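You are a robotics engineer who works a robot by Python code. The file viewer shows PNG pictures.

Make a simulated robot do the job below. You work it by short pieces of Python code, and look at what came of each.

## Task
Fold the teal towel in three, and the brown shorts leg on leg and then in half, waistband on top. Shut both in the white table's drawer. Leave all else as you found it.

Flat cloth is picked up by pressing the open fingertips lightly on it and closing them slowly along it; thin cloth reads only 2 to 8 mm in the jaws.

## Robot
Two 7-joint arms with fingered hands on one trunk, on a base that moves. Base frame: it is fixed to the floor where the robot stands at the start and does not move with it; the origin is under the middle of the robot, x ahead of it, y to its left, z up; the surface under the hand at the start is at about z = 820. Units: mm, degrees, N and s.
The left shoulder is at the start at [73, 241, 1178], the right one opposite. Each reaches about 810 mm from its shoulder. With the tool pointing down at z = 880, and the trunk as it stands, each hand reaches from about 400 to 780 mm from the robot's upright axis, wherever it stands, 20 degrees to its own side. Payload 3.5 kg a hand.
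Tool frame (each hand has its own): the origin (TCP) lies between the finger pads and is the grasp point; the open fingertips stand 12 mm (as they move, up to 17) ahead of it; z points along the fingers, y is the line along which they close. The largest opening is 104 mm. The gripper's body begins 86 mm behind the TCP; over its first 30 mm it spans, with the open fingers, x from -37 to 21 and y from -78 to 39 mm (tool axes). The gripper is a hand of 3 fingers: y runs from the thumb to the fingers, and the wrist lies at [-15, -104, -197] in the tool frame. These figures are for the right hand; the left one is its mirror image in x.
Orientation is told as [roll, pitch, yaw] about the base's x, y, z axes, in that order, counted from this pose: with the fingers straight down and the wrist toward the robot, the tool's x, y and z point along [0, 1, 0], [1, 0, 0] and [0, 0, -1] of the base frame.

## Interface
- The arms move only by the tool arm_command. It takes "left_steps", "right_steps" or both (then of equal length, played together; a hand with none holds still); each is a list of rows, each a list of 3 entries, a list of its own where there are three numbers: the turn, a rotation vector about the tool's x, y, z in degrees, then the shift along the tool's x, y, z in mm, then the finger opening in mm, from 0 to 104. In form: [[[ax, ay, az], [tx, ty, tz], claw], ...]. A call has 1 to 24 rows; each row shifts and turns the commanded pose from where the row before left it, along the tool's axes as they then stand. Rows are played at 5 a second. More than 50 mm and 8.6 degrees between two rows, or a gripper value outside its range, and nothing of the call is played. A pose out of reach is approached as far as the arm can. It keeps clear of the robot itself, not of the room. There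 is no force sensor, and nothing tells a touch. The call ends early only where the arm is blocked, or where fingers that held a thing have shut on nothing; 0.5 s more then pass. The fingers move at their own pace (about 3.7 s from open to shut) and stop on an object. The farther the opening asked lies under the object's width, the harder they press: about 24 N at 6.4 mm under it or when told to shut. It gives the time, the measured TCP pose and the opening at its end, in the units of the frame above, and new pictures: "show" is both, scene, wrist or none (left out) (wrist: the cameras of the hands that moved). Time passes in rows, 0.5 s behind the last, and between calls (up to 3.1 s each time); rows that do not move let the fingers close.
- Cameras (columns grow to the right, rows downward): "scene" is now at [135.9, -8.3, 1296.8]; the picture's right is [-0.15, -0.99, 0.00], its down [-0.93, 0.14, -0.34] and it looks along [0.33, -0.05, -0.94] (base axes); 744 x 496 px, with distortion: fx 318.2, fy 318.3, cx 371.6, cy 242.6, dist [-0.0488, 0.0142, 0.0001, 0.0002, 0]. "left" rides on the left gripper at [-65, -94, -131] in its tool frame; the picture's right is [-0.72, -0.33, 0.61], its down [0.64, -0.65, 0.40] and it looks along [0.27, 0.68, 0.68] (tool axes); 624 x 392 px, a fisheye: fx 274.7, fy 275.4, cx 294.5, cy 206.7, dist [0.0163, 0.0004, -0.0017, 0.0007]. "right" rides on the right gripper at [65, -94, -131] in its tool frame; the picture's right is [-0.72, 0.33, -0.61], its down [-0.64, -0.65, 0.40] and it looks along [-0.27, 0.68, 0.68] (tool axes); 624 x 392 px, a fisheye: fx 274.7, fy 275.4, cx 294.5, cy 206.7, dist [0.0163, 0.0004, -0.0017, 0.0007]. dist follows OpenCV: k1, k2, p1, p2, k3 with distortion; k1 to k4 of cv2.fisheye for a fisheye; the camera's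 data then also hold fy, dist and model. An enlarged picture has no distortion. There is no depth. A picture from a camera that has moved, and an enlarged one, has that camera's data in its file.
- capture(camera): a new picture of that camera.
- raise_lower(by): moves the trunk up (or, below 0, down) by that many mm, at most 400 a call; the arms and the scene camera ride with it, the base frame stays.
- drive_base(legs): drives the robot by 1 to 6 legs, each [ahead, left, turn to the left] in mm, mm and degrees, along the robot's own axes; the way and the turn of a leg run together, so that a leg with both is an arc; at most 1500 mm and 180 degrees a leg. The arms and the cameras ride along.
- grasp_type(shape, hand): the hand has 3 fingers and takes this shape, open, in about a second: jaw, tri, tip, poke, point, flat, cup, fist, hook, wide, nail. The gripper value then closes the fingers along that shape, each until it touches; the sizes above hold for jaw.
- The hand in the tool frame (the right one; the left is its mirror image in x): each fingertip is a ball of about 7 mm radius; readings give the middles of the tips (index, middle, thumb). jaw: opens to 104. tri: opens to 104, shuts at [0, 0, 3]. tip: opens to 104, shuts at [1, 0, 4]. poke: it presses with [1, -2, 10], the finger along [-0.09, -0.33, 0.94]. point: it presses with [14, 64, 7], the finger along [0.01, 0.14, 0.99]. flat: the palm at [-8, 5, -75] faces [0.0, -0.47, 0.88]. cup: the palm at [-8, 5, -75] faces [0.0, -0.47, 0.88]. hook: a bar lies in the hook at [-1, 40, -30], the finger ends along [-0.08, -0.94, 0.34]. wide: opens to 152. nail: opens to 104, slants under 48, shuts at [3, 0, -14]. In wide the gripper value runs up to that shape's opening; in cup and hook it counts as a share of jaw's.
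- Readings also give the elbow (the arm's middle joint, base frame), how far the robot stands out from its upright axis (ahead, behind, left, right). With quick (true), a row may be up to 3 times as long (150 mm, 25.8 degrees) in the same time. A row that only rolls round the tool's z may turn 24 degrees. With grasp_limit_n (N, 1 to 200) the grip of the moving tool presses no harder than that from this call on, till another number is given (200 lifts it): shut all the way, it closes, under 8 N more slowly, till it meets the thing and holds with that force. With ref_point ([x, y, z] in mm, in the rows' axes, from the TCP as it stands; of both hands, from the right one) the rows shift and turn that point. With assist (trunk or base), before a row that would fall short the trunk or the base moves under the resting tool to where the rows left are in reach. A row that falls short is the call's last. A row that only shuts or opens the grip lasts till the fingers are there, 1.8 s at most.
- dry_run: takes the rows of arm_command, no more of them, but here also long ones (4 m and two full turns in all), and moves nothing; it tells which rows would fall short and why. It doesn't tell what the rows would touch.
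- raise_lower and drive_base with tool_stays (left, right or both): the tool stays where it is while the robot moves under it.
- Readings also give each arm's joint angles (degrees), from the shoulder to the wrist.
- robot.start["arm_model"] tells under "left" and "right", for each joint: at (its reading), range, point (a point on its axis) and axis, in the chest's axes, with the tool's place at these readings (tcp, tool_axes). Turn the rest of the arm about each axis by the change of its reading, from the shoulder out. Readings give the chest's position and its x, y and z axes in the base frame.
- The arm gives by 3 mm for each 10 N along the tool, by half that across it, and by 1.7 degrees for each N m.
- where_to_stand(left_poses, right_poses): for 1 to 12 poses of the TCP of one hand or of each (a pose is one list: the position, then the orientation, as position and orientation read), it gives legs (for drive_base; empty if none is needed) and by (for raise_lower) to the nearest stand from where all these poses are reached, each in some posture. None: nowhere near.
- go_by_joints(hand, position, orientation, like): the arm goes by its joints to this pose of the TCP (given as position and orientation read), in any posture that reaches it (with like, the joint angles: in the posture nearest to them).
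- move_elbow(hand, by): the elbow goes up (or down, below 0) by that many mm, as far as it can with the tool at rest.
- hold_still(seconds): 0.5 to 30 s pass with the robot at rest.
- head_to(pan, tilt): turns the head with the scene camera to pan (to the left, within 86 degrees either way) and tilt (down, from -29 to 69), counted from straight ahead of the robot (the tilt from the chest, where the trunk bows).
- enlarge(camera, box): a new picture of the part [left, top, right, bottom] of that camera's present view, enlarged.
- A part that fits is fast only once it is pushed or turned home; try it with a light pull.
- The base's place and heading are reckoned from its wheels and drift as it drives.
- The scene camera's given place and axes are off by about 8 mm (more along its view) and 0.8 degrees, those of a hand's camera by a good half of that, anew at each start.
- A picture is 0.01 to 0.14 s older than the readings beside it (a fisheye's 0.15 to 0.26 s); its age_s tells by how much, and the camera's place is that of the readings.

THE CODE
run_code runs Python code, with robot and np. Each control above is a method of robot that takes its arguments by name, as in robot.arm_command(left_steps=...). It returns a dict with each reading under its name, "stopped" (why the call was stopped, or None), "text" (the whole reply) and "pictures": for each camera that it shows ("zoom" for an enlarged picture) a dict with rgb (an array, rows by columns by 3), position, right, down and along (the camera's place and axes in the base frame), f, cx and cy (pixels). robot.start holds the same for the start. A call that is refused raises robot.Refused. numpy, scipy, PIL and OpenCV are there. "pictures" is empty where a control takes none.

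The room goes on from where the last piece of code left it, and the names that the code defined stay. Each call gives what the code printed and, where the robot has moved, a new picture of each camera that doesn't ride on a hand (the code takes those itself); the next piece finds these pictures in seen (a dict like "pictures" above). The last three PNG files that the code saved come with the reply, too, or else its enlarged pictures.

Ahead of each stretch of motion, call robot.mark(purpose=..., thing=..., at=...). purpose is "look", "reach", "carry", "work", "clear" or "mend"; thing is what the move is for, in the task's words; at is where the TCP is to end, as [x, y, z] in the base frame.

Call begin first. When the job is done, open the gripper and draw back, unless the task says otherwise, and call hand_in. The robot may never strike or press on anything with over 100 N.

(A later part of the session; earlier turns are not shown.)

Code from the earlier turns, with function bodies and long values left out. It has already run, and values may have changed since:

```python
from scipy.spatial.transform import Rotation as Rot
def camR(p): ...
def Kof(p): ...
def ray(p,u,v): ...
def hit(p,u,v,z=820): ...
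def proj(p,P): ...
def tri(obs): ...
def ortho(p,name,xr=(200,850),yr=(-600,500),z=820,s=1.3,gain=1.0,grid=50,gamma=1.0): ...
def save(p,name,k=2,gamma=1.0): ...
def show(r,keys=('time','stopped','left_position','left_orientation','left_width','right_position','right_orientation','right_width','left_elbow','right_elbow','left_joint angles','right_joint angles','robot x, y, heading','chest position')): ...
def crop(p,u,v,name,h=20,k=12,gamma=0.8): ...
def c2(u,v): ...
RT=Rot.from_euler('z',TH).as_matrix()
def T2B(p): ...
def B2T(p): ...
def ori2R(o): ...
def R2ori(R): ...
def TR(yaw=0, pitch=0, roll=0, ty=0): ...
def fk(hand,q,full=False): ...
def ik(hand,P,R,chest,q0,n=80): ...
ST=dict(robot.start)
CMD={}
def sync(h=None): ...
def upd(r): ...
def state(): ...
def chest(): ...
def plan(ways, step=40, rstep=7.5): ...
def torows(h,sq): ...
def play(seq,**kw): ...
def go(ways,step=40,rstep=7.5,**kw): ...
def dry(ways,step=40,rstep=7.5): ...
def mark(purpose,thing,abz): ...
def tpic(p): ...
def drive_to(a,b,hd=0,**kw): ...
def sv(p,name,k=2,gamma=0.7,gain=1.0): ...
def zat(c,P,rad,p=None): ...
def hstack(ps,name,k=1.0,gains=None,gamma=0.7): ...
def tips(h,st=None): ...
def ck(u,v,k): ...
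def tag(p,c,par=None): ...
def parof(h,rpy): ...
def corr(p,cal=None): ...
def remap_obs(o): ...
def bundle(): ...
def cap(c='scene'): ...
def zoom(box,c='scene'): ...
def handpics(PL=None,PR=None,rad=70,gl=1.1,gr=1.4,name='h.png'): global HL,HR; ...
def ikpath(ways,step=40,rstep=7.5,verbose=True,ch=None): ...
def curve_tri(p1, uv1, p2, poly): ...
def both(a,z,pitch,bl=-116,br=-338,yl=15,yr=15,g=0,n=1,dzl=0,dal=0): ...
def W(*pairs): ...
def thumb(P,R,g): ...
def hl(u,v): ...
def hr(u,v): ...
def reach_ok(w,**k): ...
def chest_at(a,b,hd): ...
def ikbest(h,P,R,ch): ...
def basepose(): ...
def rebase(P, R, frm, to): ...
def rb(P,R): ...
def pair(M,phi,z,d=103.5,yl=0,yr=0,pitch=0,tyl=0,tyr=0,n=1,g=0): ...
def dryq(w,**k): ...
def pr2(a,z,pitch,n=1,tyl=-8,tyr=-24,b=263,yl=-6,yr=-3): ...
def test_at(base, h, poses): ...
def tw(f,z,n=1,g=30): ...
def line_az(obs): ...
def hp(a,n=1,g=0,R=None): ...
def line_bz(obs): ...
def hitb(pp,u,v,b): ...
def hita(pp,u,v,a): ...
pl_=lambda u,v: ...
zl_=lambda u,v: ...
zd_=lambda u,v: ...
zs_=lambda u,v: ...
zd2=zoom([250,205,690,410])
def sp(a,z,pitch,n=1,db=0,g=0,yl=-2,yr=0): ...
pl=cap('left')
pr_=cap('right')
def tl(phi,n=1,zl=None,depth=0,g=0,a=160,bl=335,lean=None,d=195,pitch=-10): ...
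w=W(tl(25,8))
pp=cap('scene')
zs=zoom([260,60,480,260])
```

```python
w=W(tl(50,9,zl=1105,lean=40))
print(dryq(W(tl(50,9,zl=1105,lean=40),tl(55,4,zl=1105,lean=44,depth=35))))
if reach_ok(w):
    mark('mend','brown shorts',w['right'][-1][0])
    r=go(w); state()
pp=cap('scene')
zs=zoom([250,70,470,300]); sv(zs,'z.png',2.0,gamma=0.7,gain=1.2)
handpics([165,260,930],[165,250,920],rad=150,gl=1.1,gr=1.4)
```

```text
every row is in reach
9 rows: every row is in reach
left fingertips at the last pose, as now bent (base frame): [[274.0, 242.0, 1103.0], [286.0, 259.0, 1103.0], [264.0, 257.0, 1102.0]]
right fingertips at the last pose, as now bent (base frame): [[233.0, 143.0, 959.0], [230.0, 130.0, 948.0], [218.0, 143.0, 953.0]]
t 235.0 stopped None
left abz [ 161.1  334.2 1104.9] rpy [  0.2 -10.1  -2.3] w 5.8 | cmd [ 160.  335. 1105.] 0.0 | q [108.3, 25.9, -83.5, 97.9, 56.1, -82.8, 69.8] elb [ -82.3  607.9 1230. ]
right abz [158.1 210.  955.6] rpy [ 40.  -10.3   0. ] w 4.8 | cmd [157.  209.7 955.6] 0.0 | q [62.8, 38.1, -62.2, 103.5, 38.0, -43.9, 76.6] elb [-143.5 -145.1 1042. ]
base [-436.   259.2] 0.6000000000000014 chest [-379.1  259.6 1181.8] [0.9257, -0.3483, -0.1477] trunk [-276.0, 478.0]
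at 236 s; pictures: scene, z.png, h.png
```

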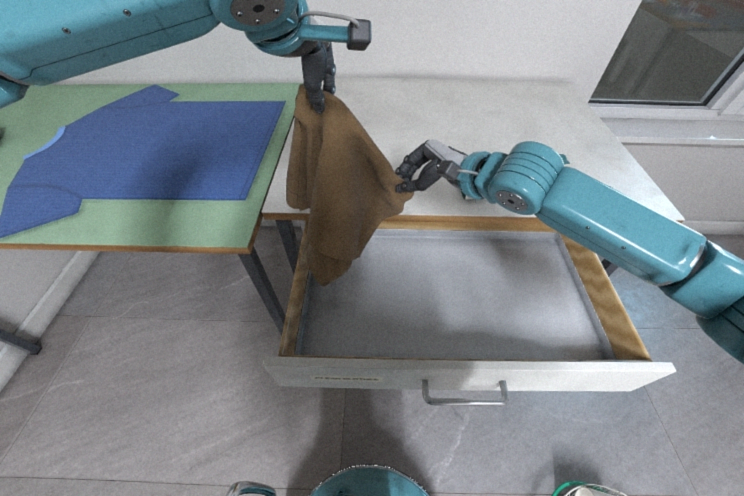

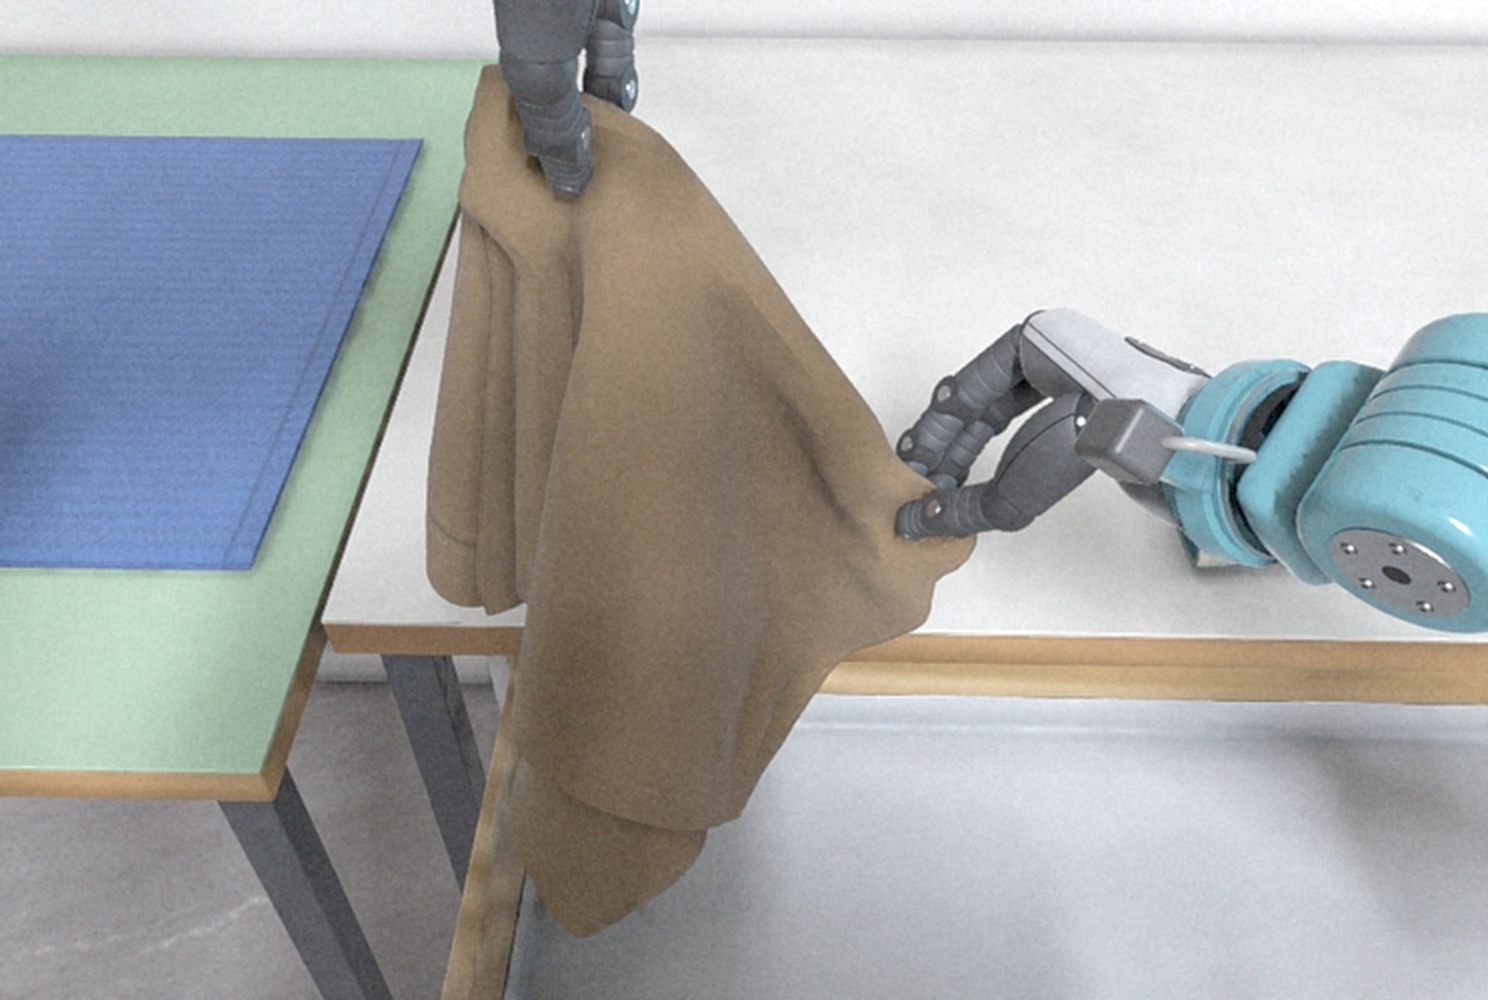

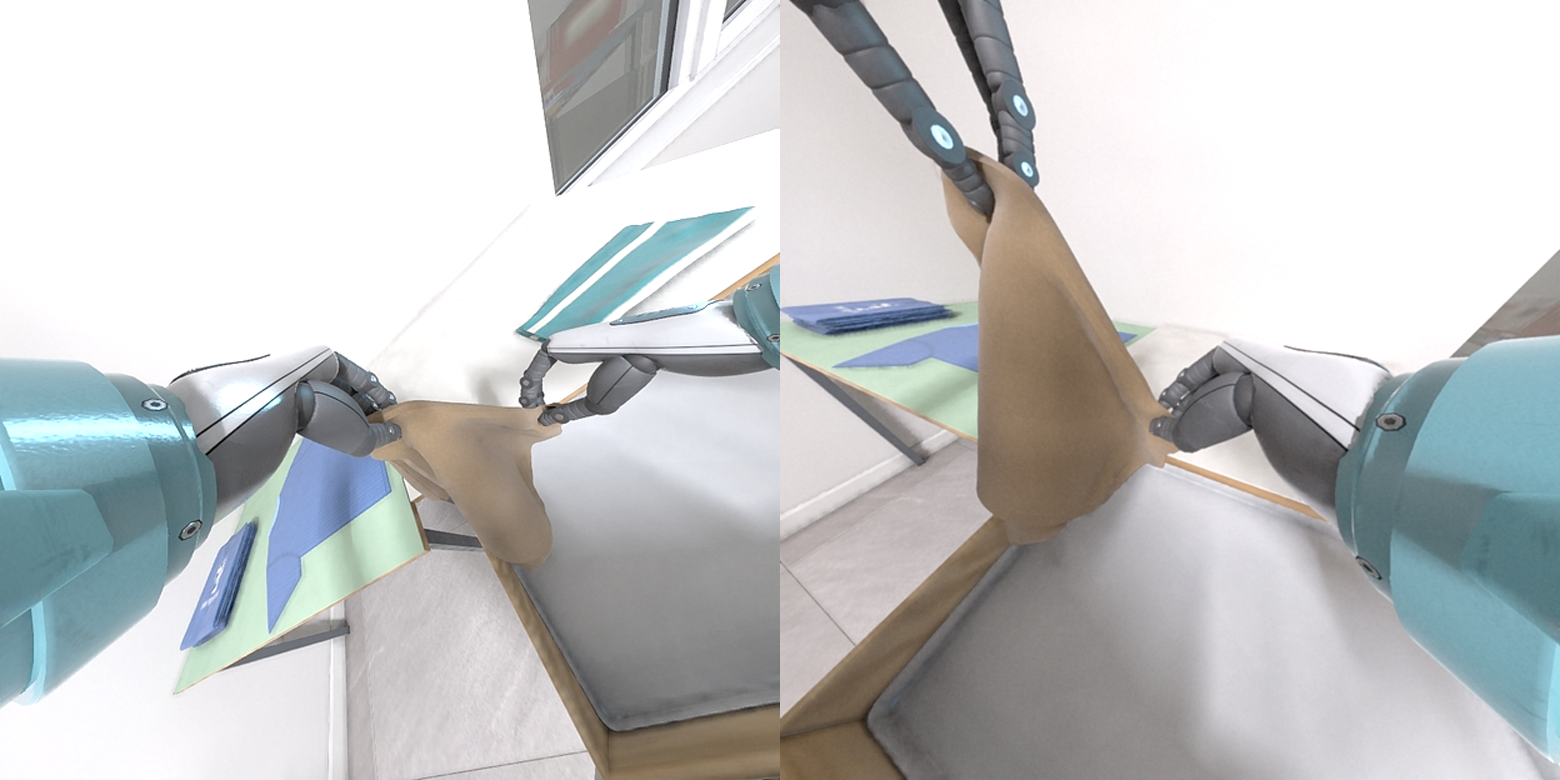

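```python
za=zoom([280,170,420,300]); sv(za,'z.png',2.0,gamma=0.6,gain=1.5)
handpics([165,310,800],[165,320,800],rad=110,gl=1.3,gr=1.8)
print('hem outer',hita(zs,*ck(740,815,2),150),'inner low',hita(zs,*ck(582,937,2),150),'other',hita(zs,*ck(705,850,2),150),'waist A',hita(zs,*ck(440,590,2),175))
print(ST['left_fingertips'])
```

```text
hem outer [150. 290. 755.] inner low [150.  386.9 633.7] other [150.  309.8 723.3] waist A [175.  424.1 890.9]
[[-9.5, 8.4, 4.3], [10.7, 12.6, 3.9], [0.1, -7.8, 1.6]]
at 238 s; pictures: z.png, h.png
```

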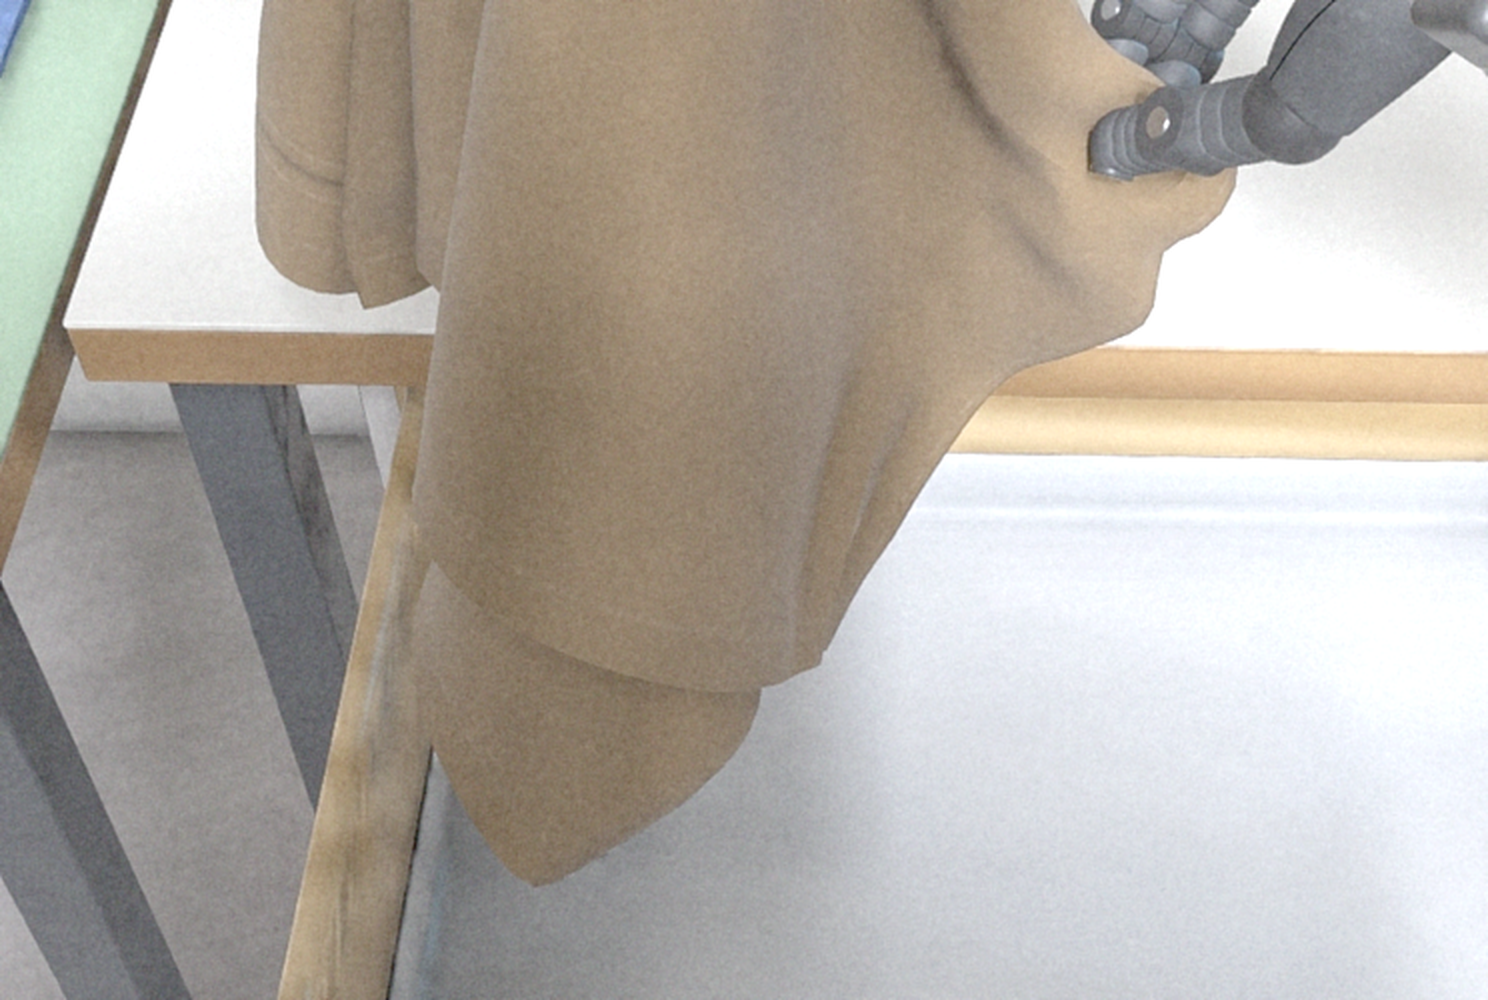

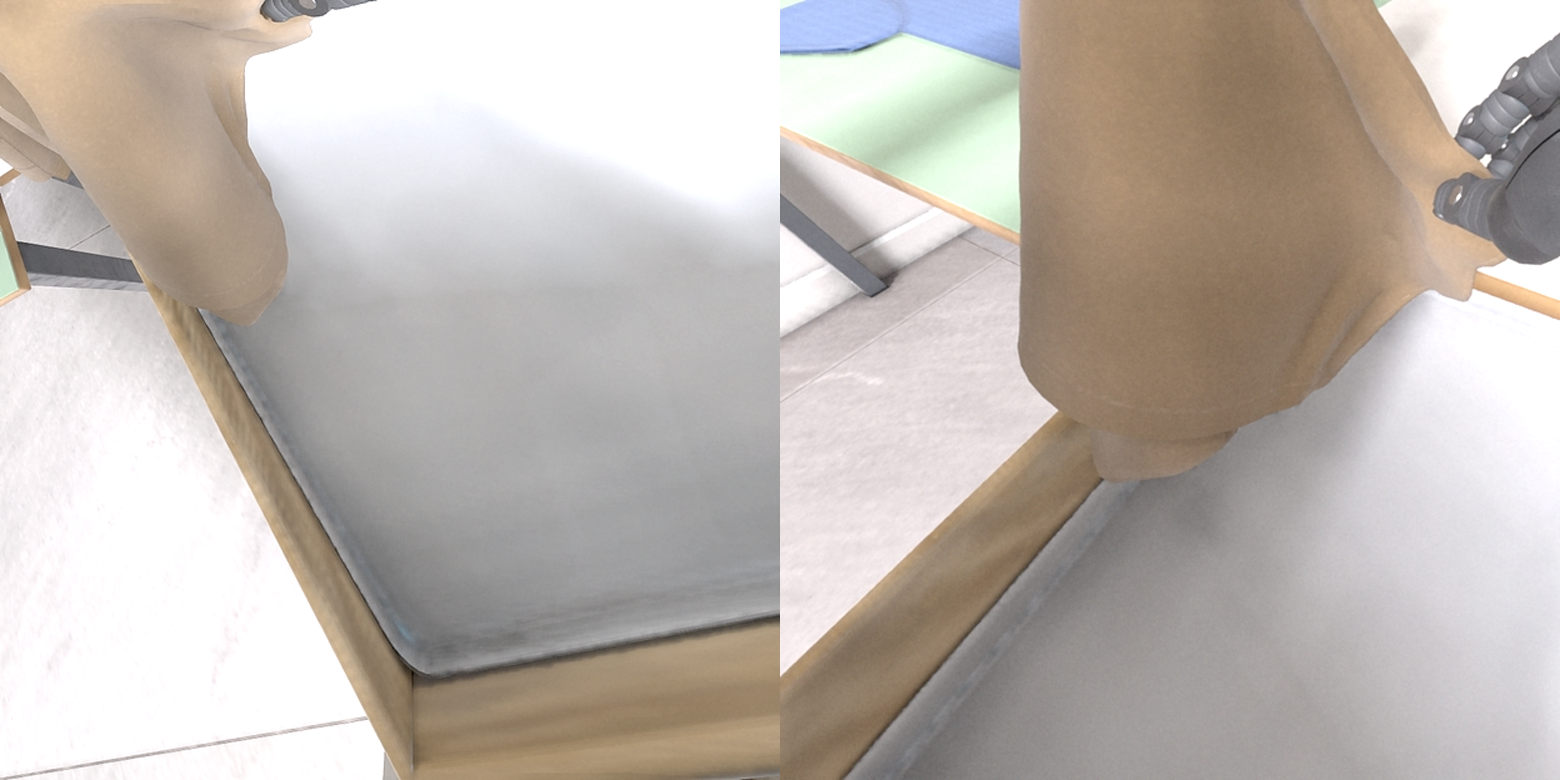

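```python
za_=lambda u,v:(za,*ck(u,v,2))
print('inner low',tri([za_(535,885),hl(250,325),hr(1100,478)]))
print('outer hem corner',tri([za_(822,655),hl(272,200),hr(1300,404)]))
print('waist seam corner',tri([za_(363,308),hl(62,180)]))
print('drawer front-left liner corner',tri([hl(422,677),(zd2,*ck(150,648,2))]))
print('left wall',line_bz([hl(300,490),hr(1000,600)]), 'top outer',line_bz([hl(275,540),hr(900,567)]))
```

```text
inner low (array([ 62.1, 360.7, 780.1]), array([2.9, 2.5, 2. ]))
outer hem corner (array([115.5, 286.6, 803.5]), array([3.1, 7.3, 4.7]))
waist seam corner (array([165.9, 401.8, 886. ]), array([0.9, 0.9]))
drawer front-left liner corner (array([-65.1, 400.5, 735.3]), array([3.3, 3.3]))
left wall (array([413.8, 696.9]), array([0., 0.])) top outer (array([425.4, 762.6]), array([-0., -0.]))
at 238 s; pictures: none, as the robot has not moved
```

```python
w=W(tl(70,8,zl=1105,lean=56))
print(dryq(W(tl(70,8,zl=1105,lean=56),tl(78,4,zl=1105,lean=60,depth=35))))
if reach_ok(w):
    mark('mend','brown shorts',w['right'][-1][0])
    r=go(w); state()
za=zoom([255,130,425,310]); sv(za,'z.png',2.0,gamma=0.6,gain=1.4)
handpics([140,310,860],[140,320,870],rad=120,gl=1.2,gr=1.6)
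```

```text
every row is in reach
8 rows: every row is in reach
left fingertips at the last pose, as now bent (base frame): [[274.0, 242.0, 1103.0], [286.0, 259.0, 1103.0], [264.0, 257.0, 1102.0]]
right fingertips at the last pose, as now bent (base frame): [[254.0, 197.0, 927.0], [253.0, 187.0, 912.0], [239.0, 198.0, 920.0]]
t 239.6 stopped None
left abz [ 161.5  334.2 1104.1] rpy [  0.2 -10.1  -2.3] w 5.4 | cmd [ 160.  335. 1105.] 0.0 | q [108.3, 25.8, -83.5, 97.9, 56.1, -82.8, 69.8] elb [ -82.3  607.9 1230. ]
right abz [158.7 268.1 922.2] rpy [ 56.  -10.1  -0.1] w 3.4 | cmd [157.  268.3 921.8] 0.0 | q [54.7, 30.4, -61.7, 93.0, 35.7, -24.4, 78.8] elb [-150.5 -110.3  999. ]
base [-436.   259.2] 0.6000000000000014 chest [-379.   259.5 1181.6] [0.9257, -0.3483, -0.1479] trunk [-276.0, 478.0]
at 241 s; pictures: scene, z.png, h.png
```

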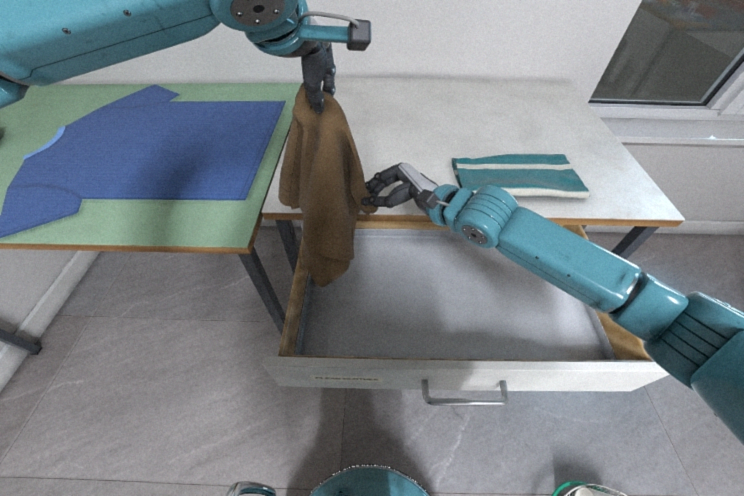

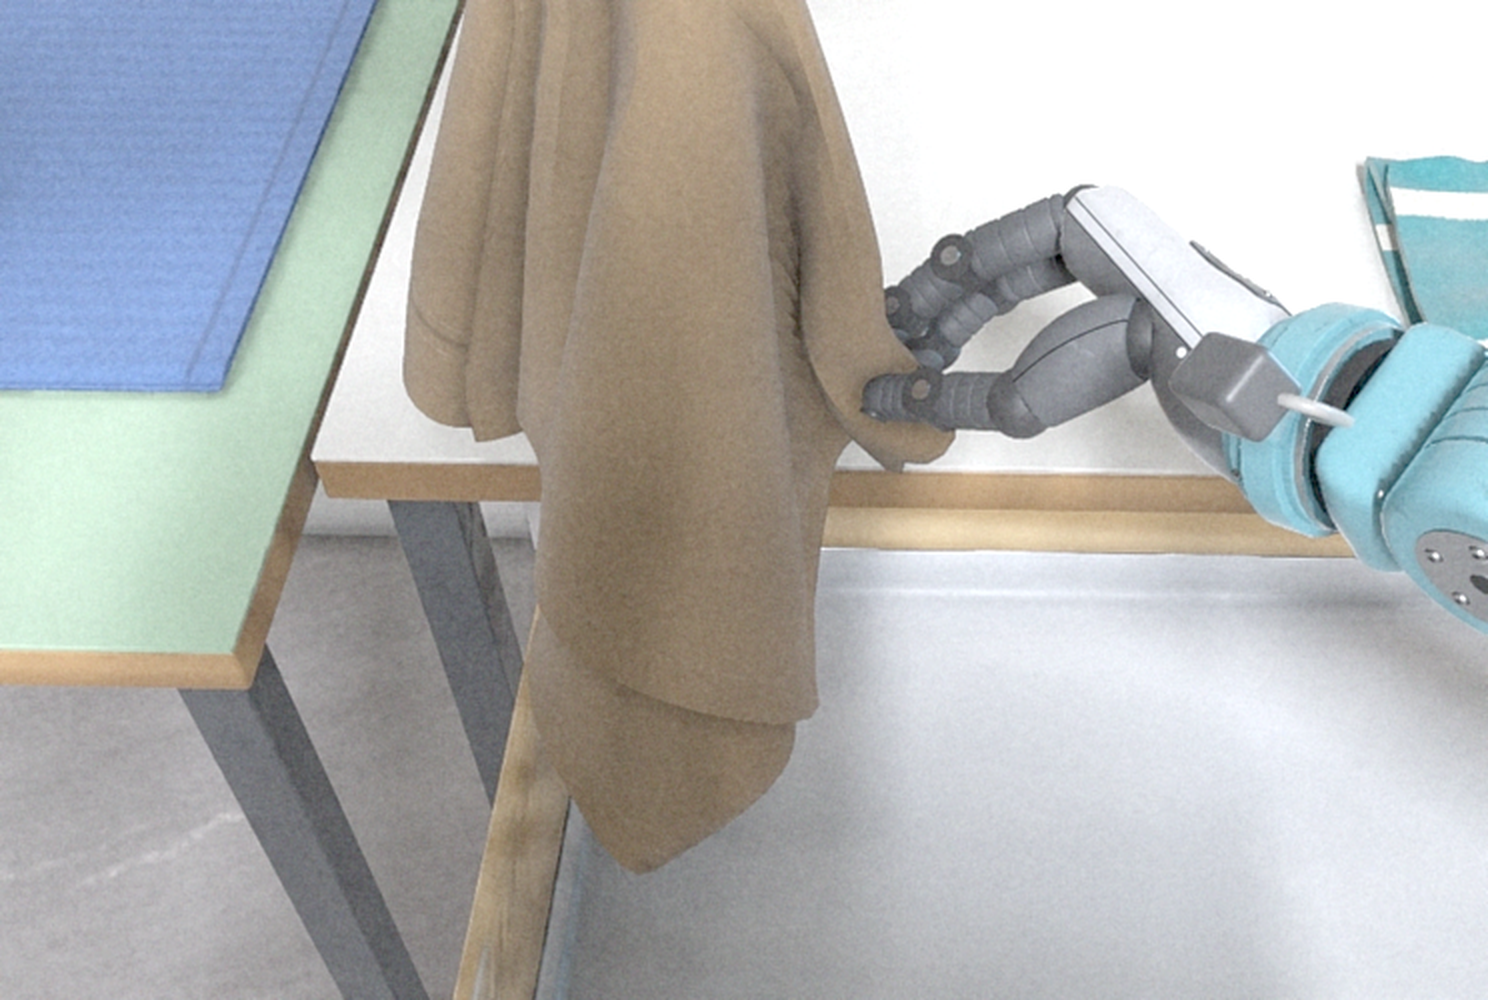

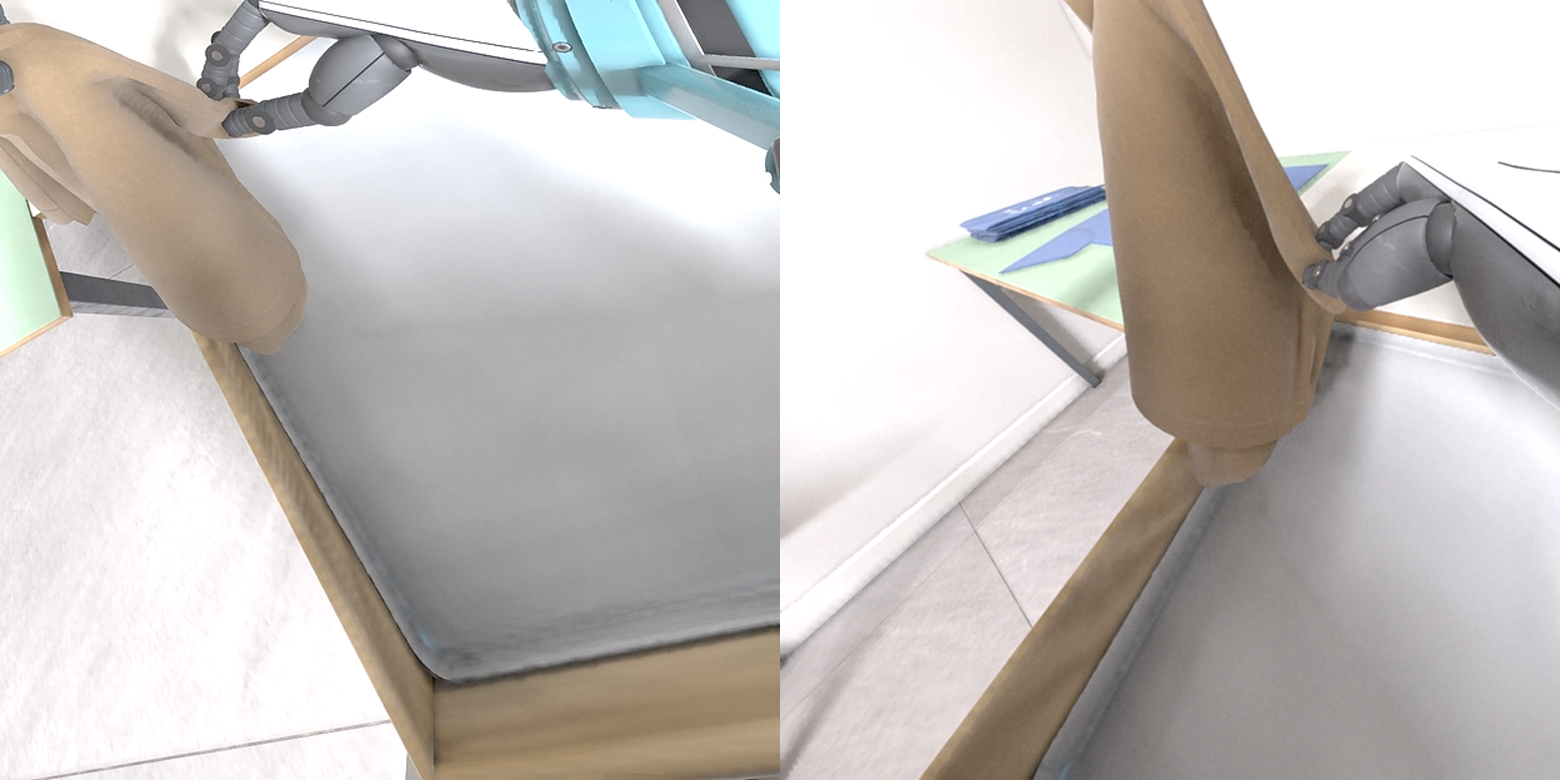

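```python
zb=zoom([268,150,322,222]); sv(zb,'z.png',2.0,gamma=0.6,gain=1.5)
zc=zoom([275,75,355,175]); sv(zc,'z2.png',2.0,gamma=0.6,gain=1.5)
zl=zat('left',[170,400,920],70); sv(zl,'l.png',1.6,gamma=0.7,gain=1.1)
```

```text
at 243 s; pictures: z.png, z2.png, l.png
```

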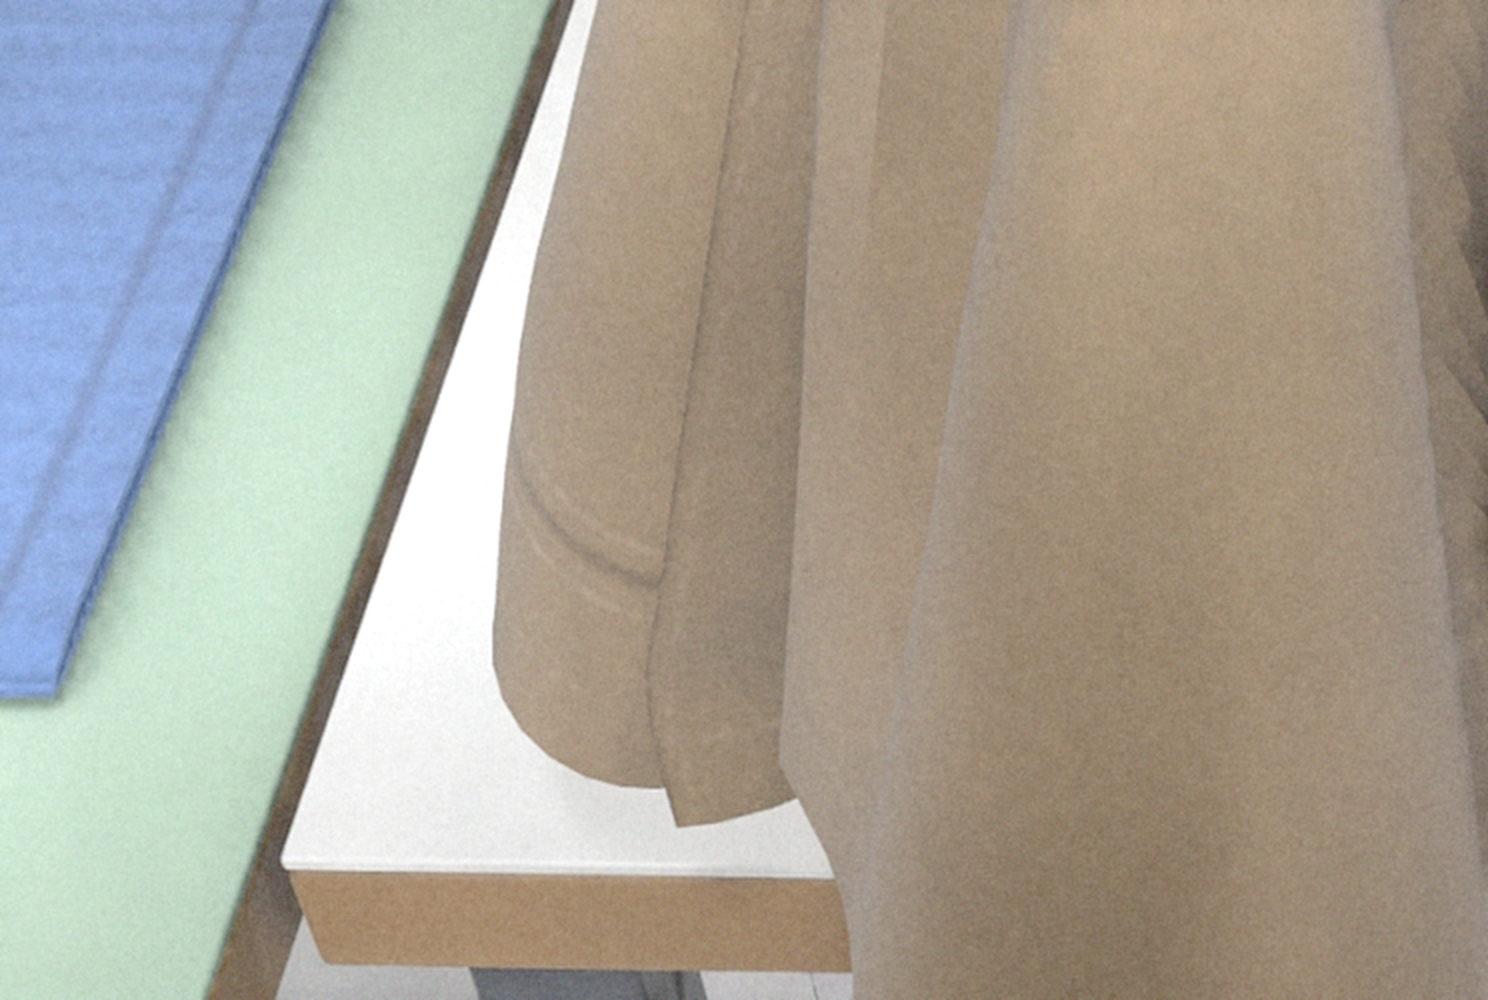

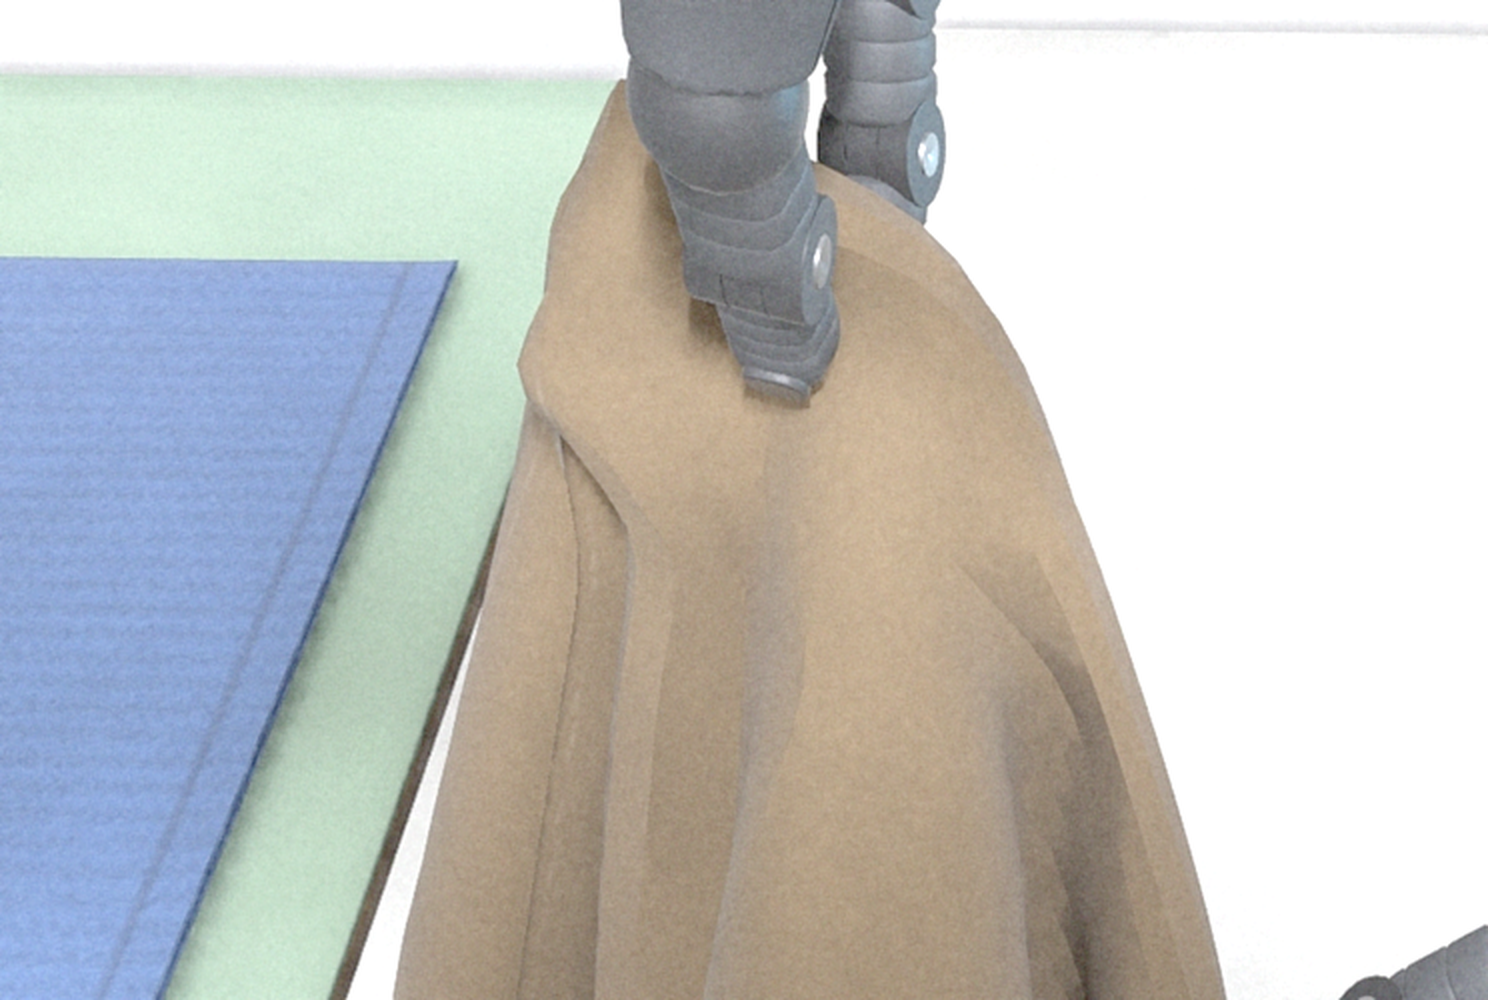

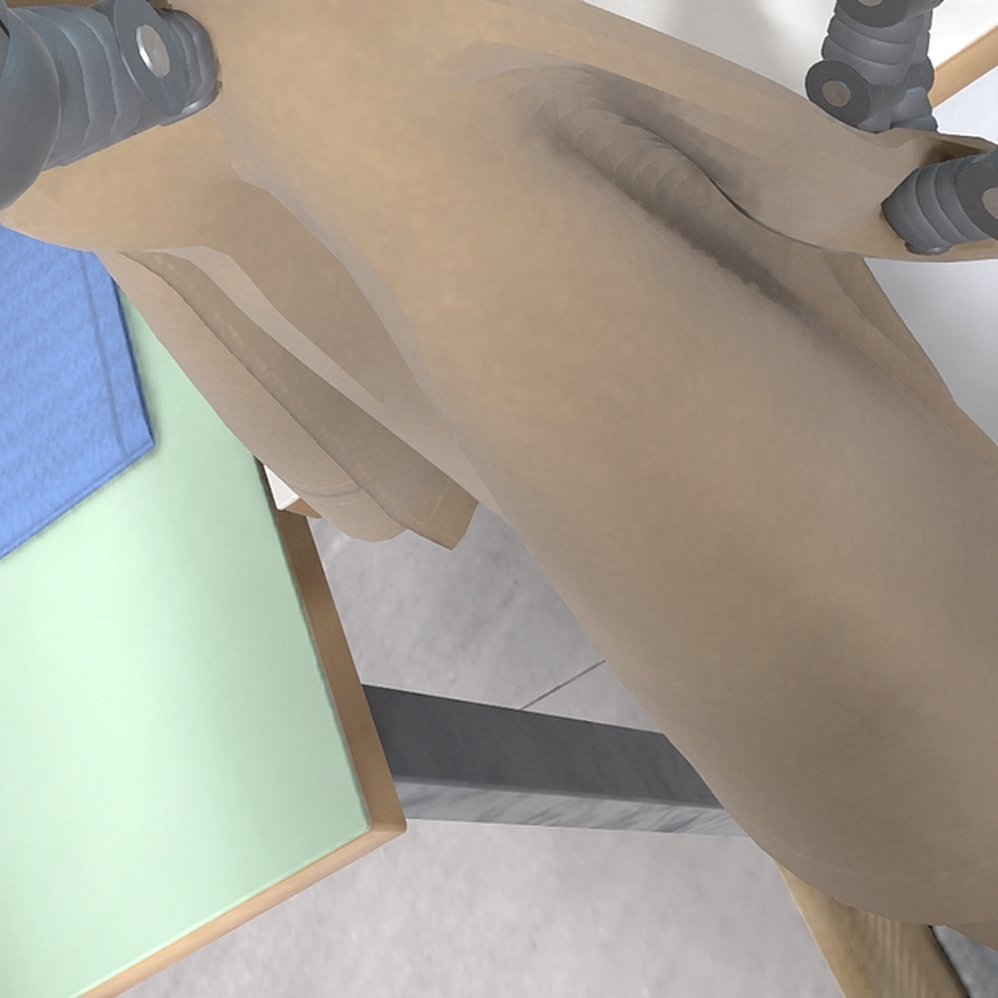

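```python
state(); print(ST["left joints allow a turn about the tool's z of"])
zb_=lambda u,v:(zb,*ck(u,v,2)); zl_=lambda u,v:(zl,*ck(u,v,1.6))
print('I_i',tri([zb_(677,827),zl_(453,549)])); print('A bottom',tri([zb_(600,780),zl_(365,540)]), 'I_o',tri([zb_(780,765),zl_(478,480)]))
for yaw,pitch,ty in [(95,15,0),(95,15,-20),(95,0,-25),(95,10,-35),(85,10,-25)]:
    w={'left':[([165,305,1110],TR(yaw/2,(pitch-10)/2,0,ty/2),0),([170,275,1115],TR(yaw,pitch,0,ty),0),([225,275,1150],TR(yaw,pitch,0,ty),0),([200,275,1070],TR(yaw,pitch,0,ty),0)]}
    print(yaw,pitch,ty,dryq(w)); ikpath(w)
for ty in (-35,-50):
    w={'right':[([120,170,930],TR(10,-10,0,40),30),([20,150,950],TR(50,-5,0,0),50),([10,250,950],TR(92,0,0,ty),50),([80,262,915],TR(92,0,0,ty),50),([10,262,1150],TR(92,0,0,ty),50),([40,220,1230],TR(70,-20,0,ty),50),([100,120,1230],TR(0,-50,0,0),50)]}
    print(ty,dryq(w)); ikpath(w)
```

```text
t 239.6 stopped None
left abz [ 161.5  334.2 1104.1] rpy [  0.2 -10.1  -2.3] w 5.4 | cmd [ 160.  335. 1105.] 0.0 | q [108.3, 25.8, -83.5, 97.9, 56.1, -82.8, 69.8] elb [ -82.3  607.9 1230. ]
right abz [158.7 268.1 922.2] rpy [ 56.  -10.1  -0.1] w 3.4 | cmd [157.  268.3 921.8] 0.0 | q [54.7, 30.4, -61.7, 93.0, 35.7, -24.4, 78.8] elb [-150.5 -110.3  999. ]
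base [-436.   259.2] 0.6000000000000014 chest [-379.   259.5 1181.6] [0.9257, -0.3483, -0.1479] trunk [-276.0, 478.0]
[120.0, -100.0]
I_i (array([160.9, 419. , 891.3]), array([0.2, 0.2]))
A bottom (array([171.8, 436. , 893. ]), array([4.6, 4.6])) I_o (array([170.3, 404.6, 893.8]), array([1.3, 1.3]))
95 15 0 left hand would fall short: row 12, 13, 14, 15, 16 (row 12: joint 2 at its end (1 is at the shoulder); short by 5.0 mm and 7.0 deg
left worst 68.0 q [ 111.6  -14.7  -94.8   19.    83.8 -109.5  127. ] elbow [ -94.3  367.2 1234.6]
95 15 -20 left hand would fall short: row 16 (row 16: joint 2 at its end (1 is at the shoulder); short by 32.0 mm and 0.0 degrees; another p
left worst 60.9 q [ 109.2  -13.5  -89.5   35.5   70.1 -105.3  147.6] elbow [ -78.5  403.6 1232. ]
95 0 -25 left hand would fall short: row 15, 16 (row 15: joint 2, 6 at its end (1 is at the shoulder); short by 20.0 mm and 0.0 degrees; no
left worst 27.0 q [ 106.3  -21.   -89.9   30.2   54.4 -110.4  144.5] elbow [ -91.   367.  1215.3]
95 10 -35 every row is in reach
left worst 0.3 q [ 108.6  -10.   -94.5   53.1   62.5 -106.3  165.9] elbow [ -72.2  421.7 1227.7]
85 10 -25 left hand would fall short: row 16 (row 16: joint 2 at its end (1 is at the shoulder); short by 4.0 mm and 0.0 degrees; another po
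left worst 2.1 q [ 108.8   -7.5  -90.8   51.7   65.  -104.2  148.7] elbow [ -69.6  434.2 1230.9]
-35 every row is in reach
right worst 0.1 q [110.   44.6 -78.5 135.7  22.3 -94.   82.7] elbow [-127.6 -170.9 1230.9]
-50 every row is in reach
right worst 0.1 q [105.3  43.7 -73.6 135.7  20.9 -95.4  79.3] elbow [-122.1 -167.9 1215. ]
at 243 s; pictures: scene
```

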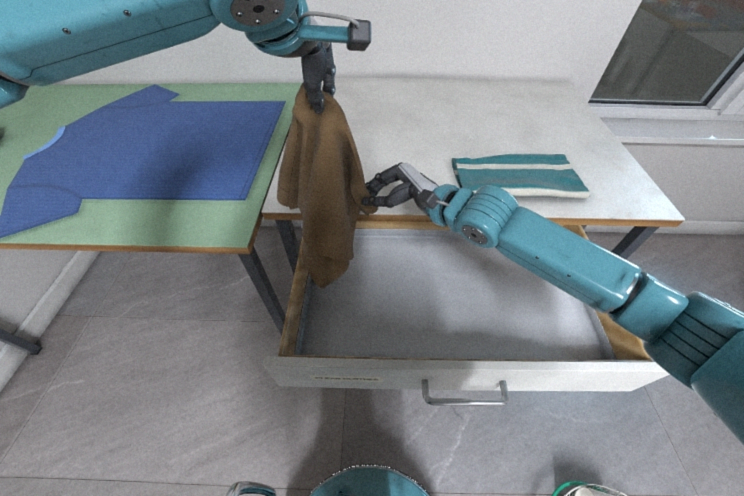

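```python
ch=chest()
def ikseq(h,poses,q=None):
    q=np.array(ST[h+'_joint angles']) if q is None else q; worst=0
    P0,R0=CMD[h][0],CMD[h][1]
    for P,R in poses:
        P=T2B(P); rv=Rot.from_matrix(R0.T@R).as_rotvec()
        for f in np.linspace(0.1,1,10):
            q,e,el=ik(h,P0+(P-P0)*f,R0@Rot.from_rotvec(rv*f).as_matrix(),ch,q); worst=max(worst,e)
        P0,R0=P,R
    return np.round(q),round(worst,1)
for P in ([130,335,1090],[150,380,1090],[100,380,1090],[150,335,1060]):
    for yaw,pitch,ty in [(75,0,-10),(85,0,-10),(85,10,-15),(75,-10,-10)]:
        R=TR(yaw,pitch,0,ty); print(P,yaw,pitch,ty,ikseq('left',[(P,R)]),dryq({'left':[(P,R,0)]})[:60])
```

```text
[130, 335, 1090] 75 0 -10 (array([ 118.,    4.,  -98.,   74.,   79., -113.,  140.]), np.float64(0.0)) every row is in reach
[130, 335, 1090] 85 0 -10 (array([ 120.,   -1., -104.,   66.,   87., -113.,  146.]), np.float64(0.0)) every row is in reach
[130, 335, 1090] 85 10 -15 (array([ 114.,    8.,  -91.,   77.,   80., -113.,  153.]), np.float64(0.0)) every row is in reach
[130, 335, 1090] 75 -10 -10 (array([ 122.,   -2., -107.,   72.,   81., -113.,  140.]), np.float64(0.2)) every row is in reach
[150, 380, 1090] 75 0 -10 (array([ 115.,   11.,  -95.,   75.,   74., -113.,  135.]), np.float64(0.0)) every row is in reach
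[150, 380, 1090] 85 0 -10 (array([ 118.,    6., -102.,   68.,   82., -113.,  141.]), np.float64(0.0)) every row is in reach
[150, 380, 1090] 85 10 -15 (array([ 112.,   14.,  -89.,   77.,   75., -113.,  147.]), np.float64(0.0)) every row is in reach
[150, 380, 1090] 75 -10 -10 (array([ 119.,    5., -105.,   74.,   75., -113.,  136.]), np.float64(0.0)) every row is in reach
[100, 380, 1090] 75 0 -10 (array([ 121.,   15.,  -99.,   90.,   83., -113.,  146.]), np.float64(0.0)) every row is in reach
[100, 380, 1090] 85 0 -10 (array([ 123.,   10., -104.,   84.,   90., -113.,  153.]), np.float64(0.0)) every row is in reach
[100, 380, 1090] 85 10 -15 (array([ 117.,   19.,  -92.,   92.,   84., -113.,  158.]), np.float64(0.0)) every row is in reach
[100, 380, 1090] 75 -10 -10 (array([ 125.,    8., -108.,   89.,   84., -113.,  147.]), np.float64(0.0)) every row is in reach
[150, 335, 1060] 75 0 -10 (array([ 111.,    3.,  -94.,   69.,   71., -113.,  137.]), np.float64(0.0)) every row is in reach
[150, 335, 1060] 85 0 -10 (array([ 114.,   -2., -101.,   61.,   79., -113.,  143.]), np.float64(0.0)) every row is in reach
[150, 335, 1060] 85 10 -15 (array([ 108.,    7.,  -87.,   72.,   71., -113.,  150.]), np.float64(0.0)) every row is in reach
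[150, 335, 1060] 75 -10 -10 (array([ 115.,   -3., -105.,   67.,   73., -113.,  138.]), np.float64(0.0)) every row is in reach
at 243 s; pictures: scene
```

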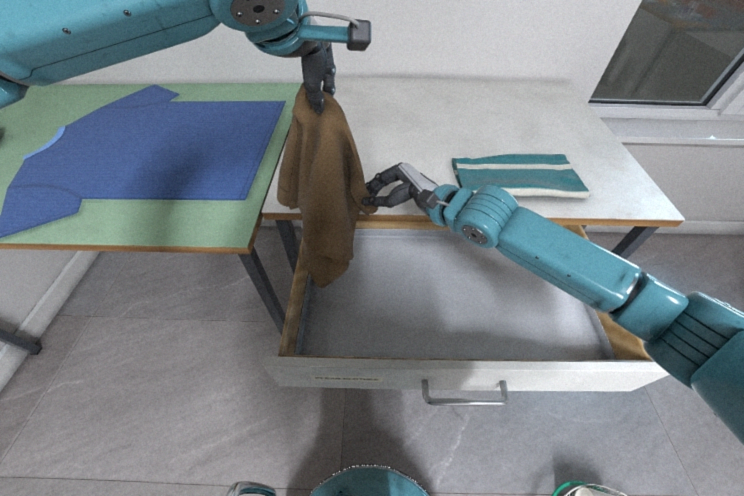

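```python
Rr=CMD['right'][1]; zr=(RT.T@Rr)[:,2]; P0=B2T(CMD['right'][0])
RC=TR(80,0,0,-10)
w={'right':[(None,None,28,1),(P0-zr*45,None,34,3),([110,160,950],TR(15,-10,0,35),44,4),([10,170,945],TR(55,-5,0,-5),56,8),([0,200,940],TR(68,0,0,-25),56,4)],
   'left':[(None,None,0),(None,None,0),([155,335,1102],TR(10,-9,0,-1),0),([137,335,1094],TR(60,-3,0,-7),0),([130,335,1090],RC,0)]}
if reach_ok(w):
    mark('mend','brown shorts',[0,200,940])
    r=go(w); state()
pp=cap('scene'); sv(pp,'s.png',2)
za=zoom([230,90,430,330]); sv(za,'z.png',2.0,gamma=0.6,gain=1.4)
handpics([60,345,900],[60,345,900],rad=110,gl=1.2,gr=1.5)
```

```text
20 rows: every row is in reach
left fingertips at the last pose, as now bent (base frame): [[255.0, 266.0, 1089.0], [240.0, 281.0, 1084.0], [238.0, 259.0, 1088.0]]
right fingertips at the last pose, as now bent (base frame): [[76.0, 196.0, 933.0], [85.0, 183.0, 940.0], [68.0, 182.0, 936.0]]
t 248.2 stopped None
left abz [ 131.1  334.3 1090.7] rpy [-10.   -0.2  80. ] w 4.8 | cmd [ 130.  335. 1090.] 0.0 | q [123.8, 0.2, -108.5, 69.6, 90.4, -107.7, 143.3] elb [ -84.   475.5 1300. ]
right abz [  2.2 200.4 939.9] rpy [-25.1   0.   68.2] w 55.4 | cmd [  0. 200. 940.] 56.0 | q [89.2, 39.8, -92.8, 133.2, 40.3, -65.7, 26.5] elb [-110.4 -150.6 1138. ]
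base [-436.   259.2] 0.6000000000000014 chest [-379.   259.6 1182.1] [0.9257, -0.3483, -0.1475] trunk [-276.0, 478.0]
at 250 s; pictures: scene, s.png, z.png, h.png
```

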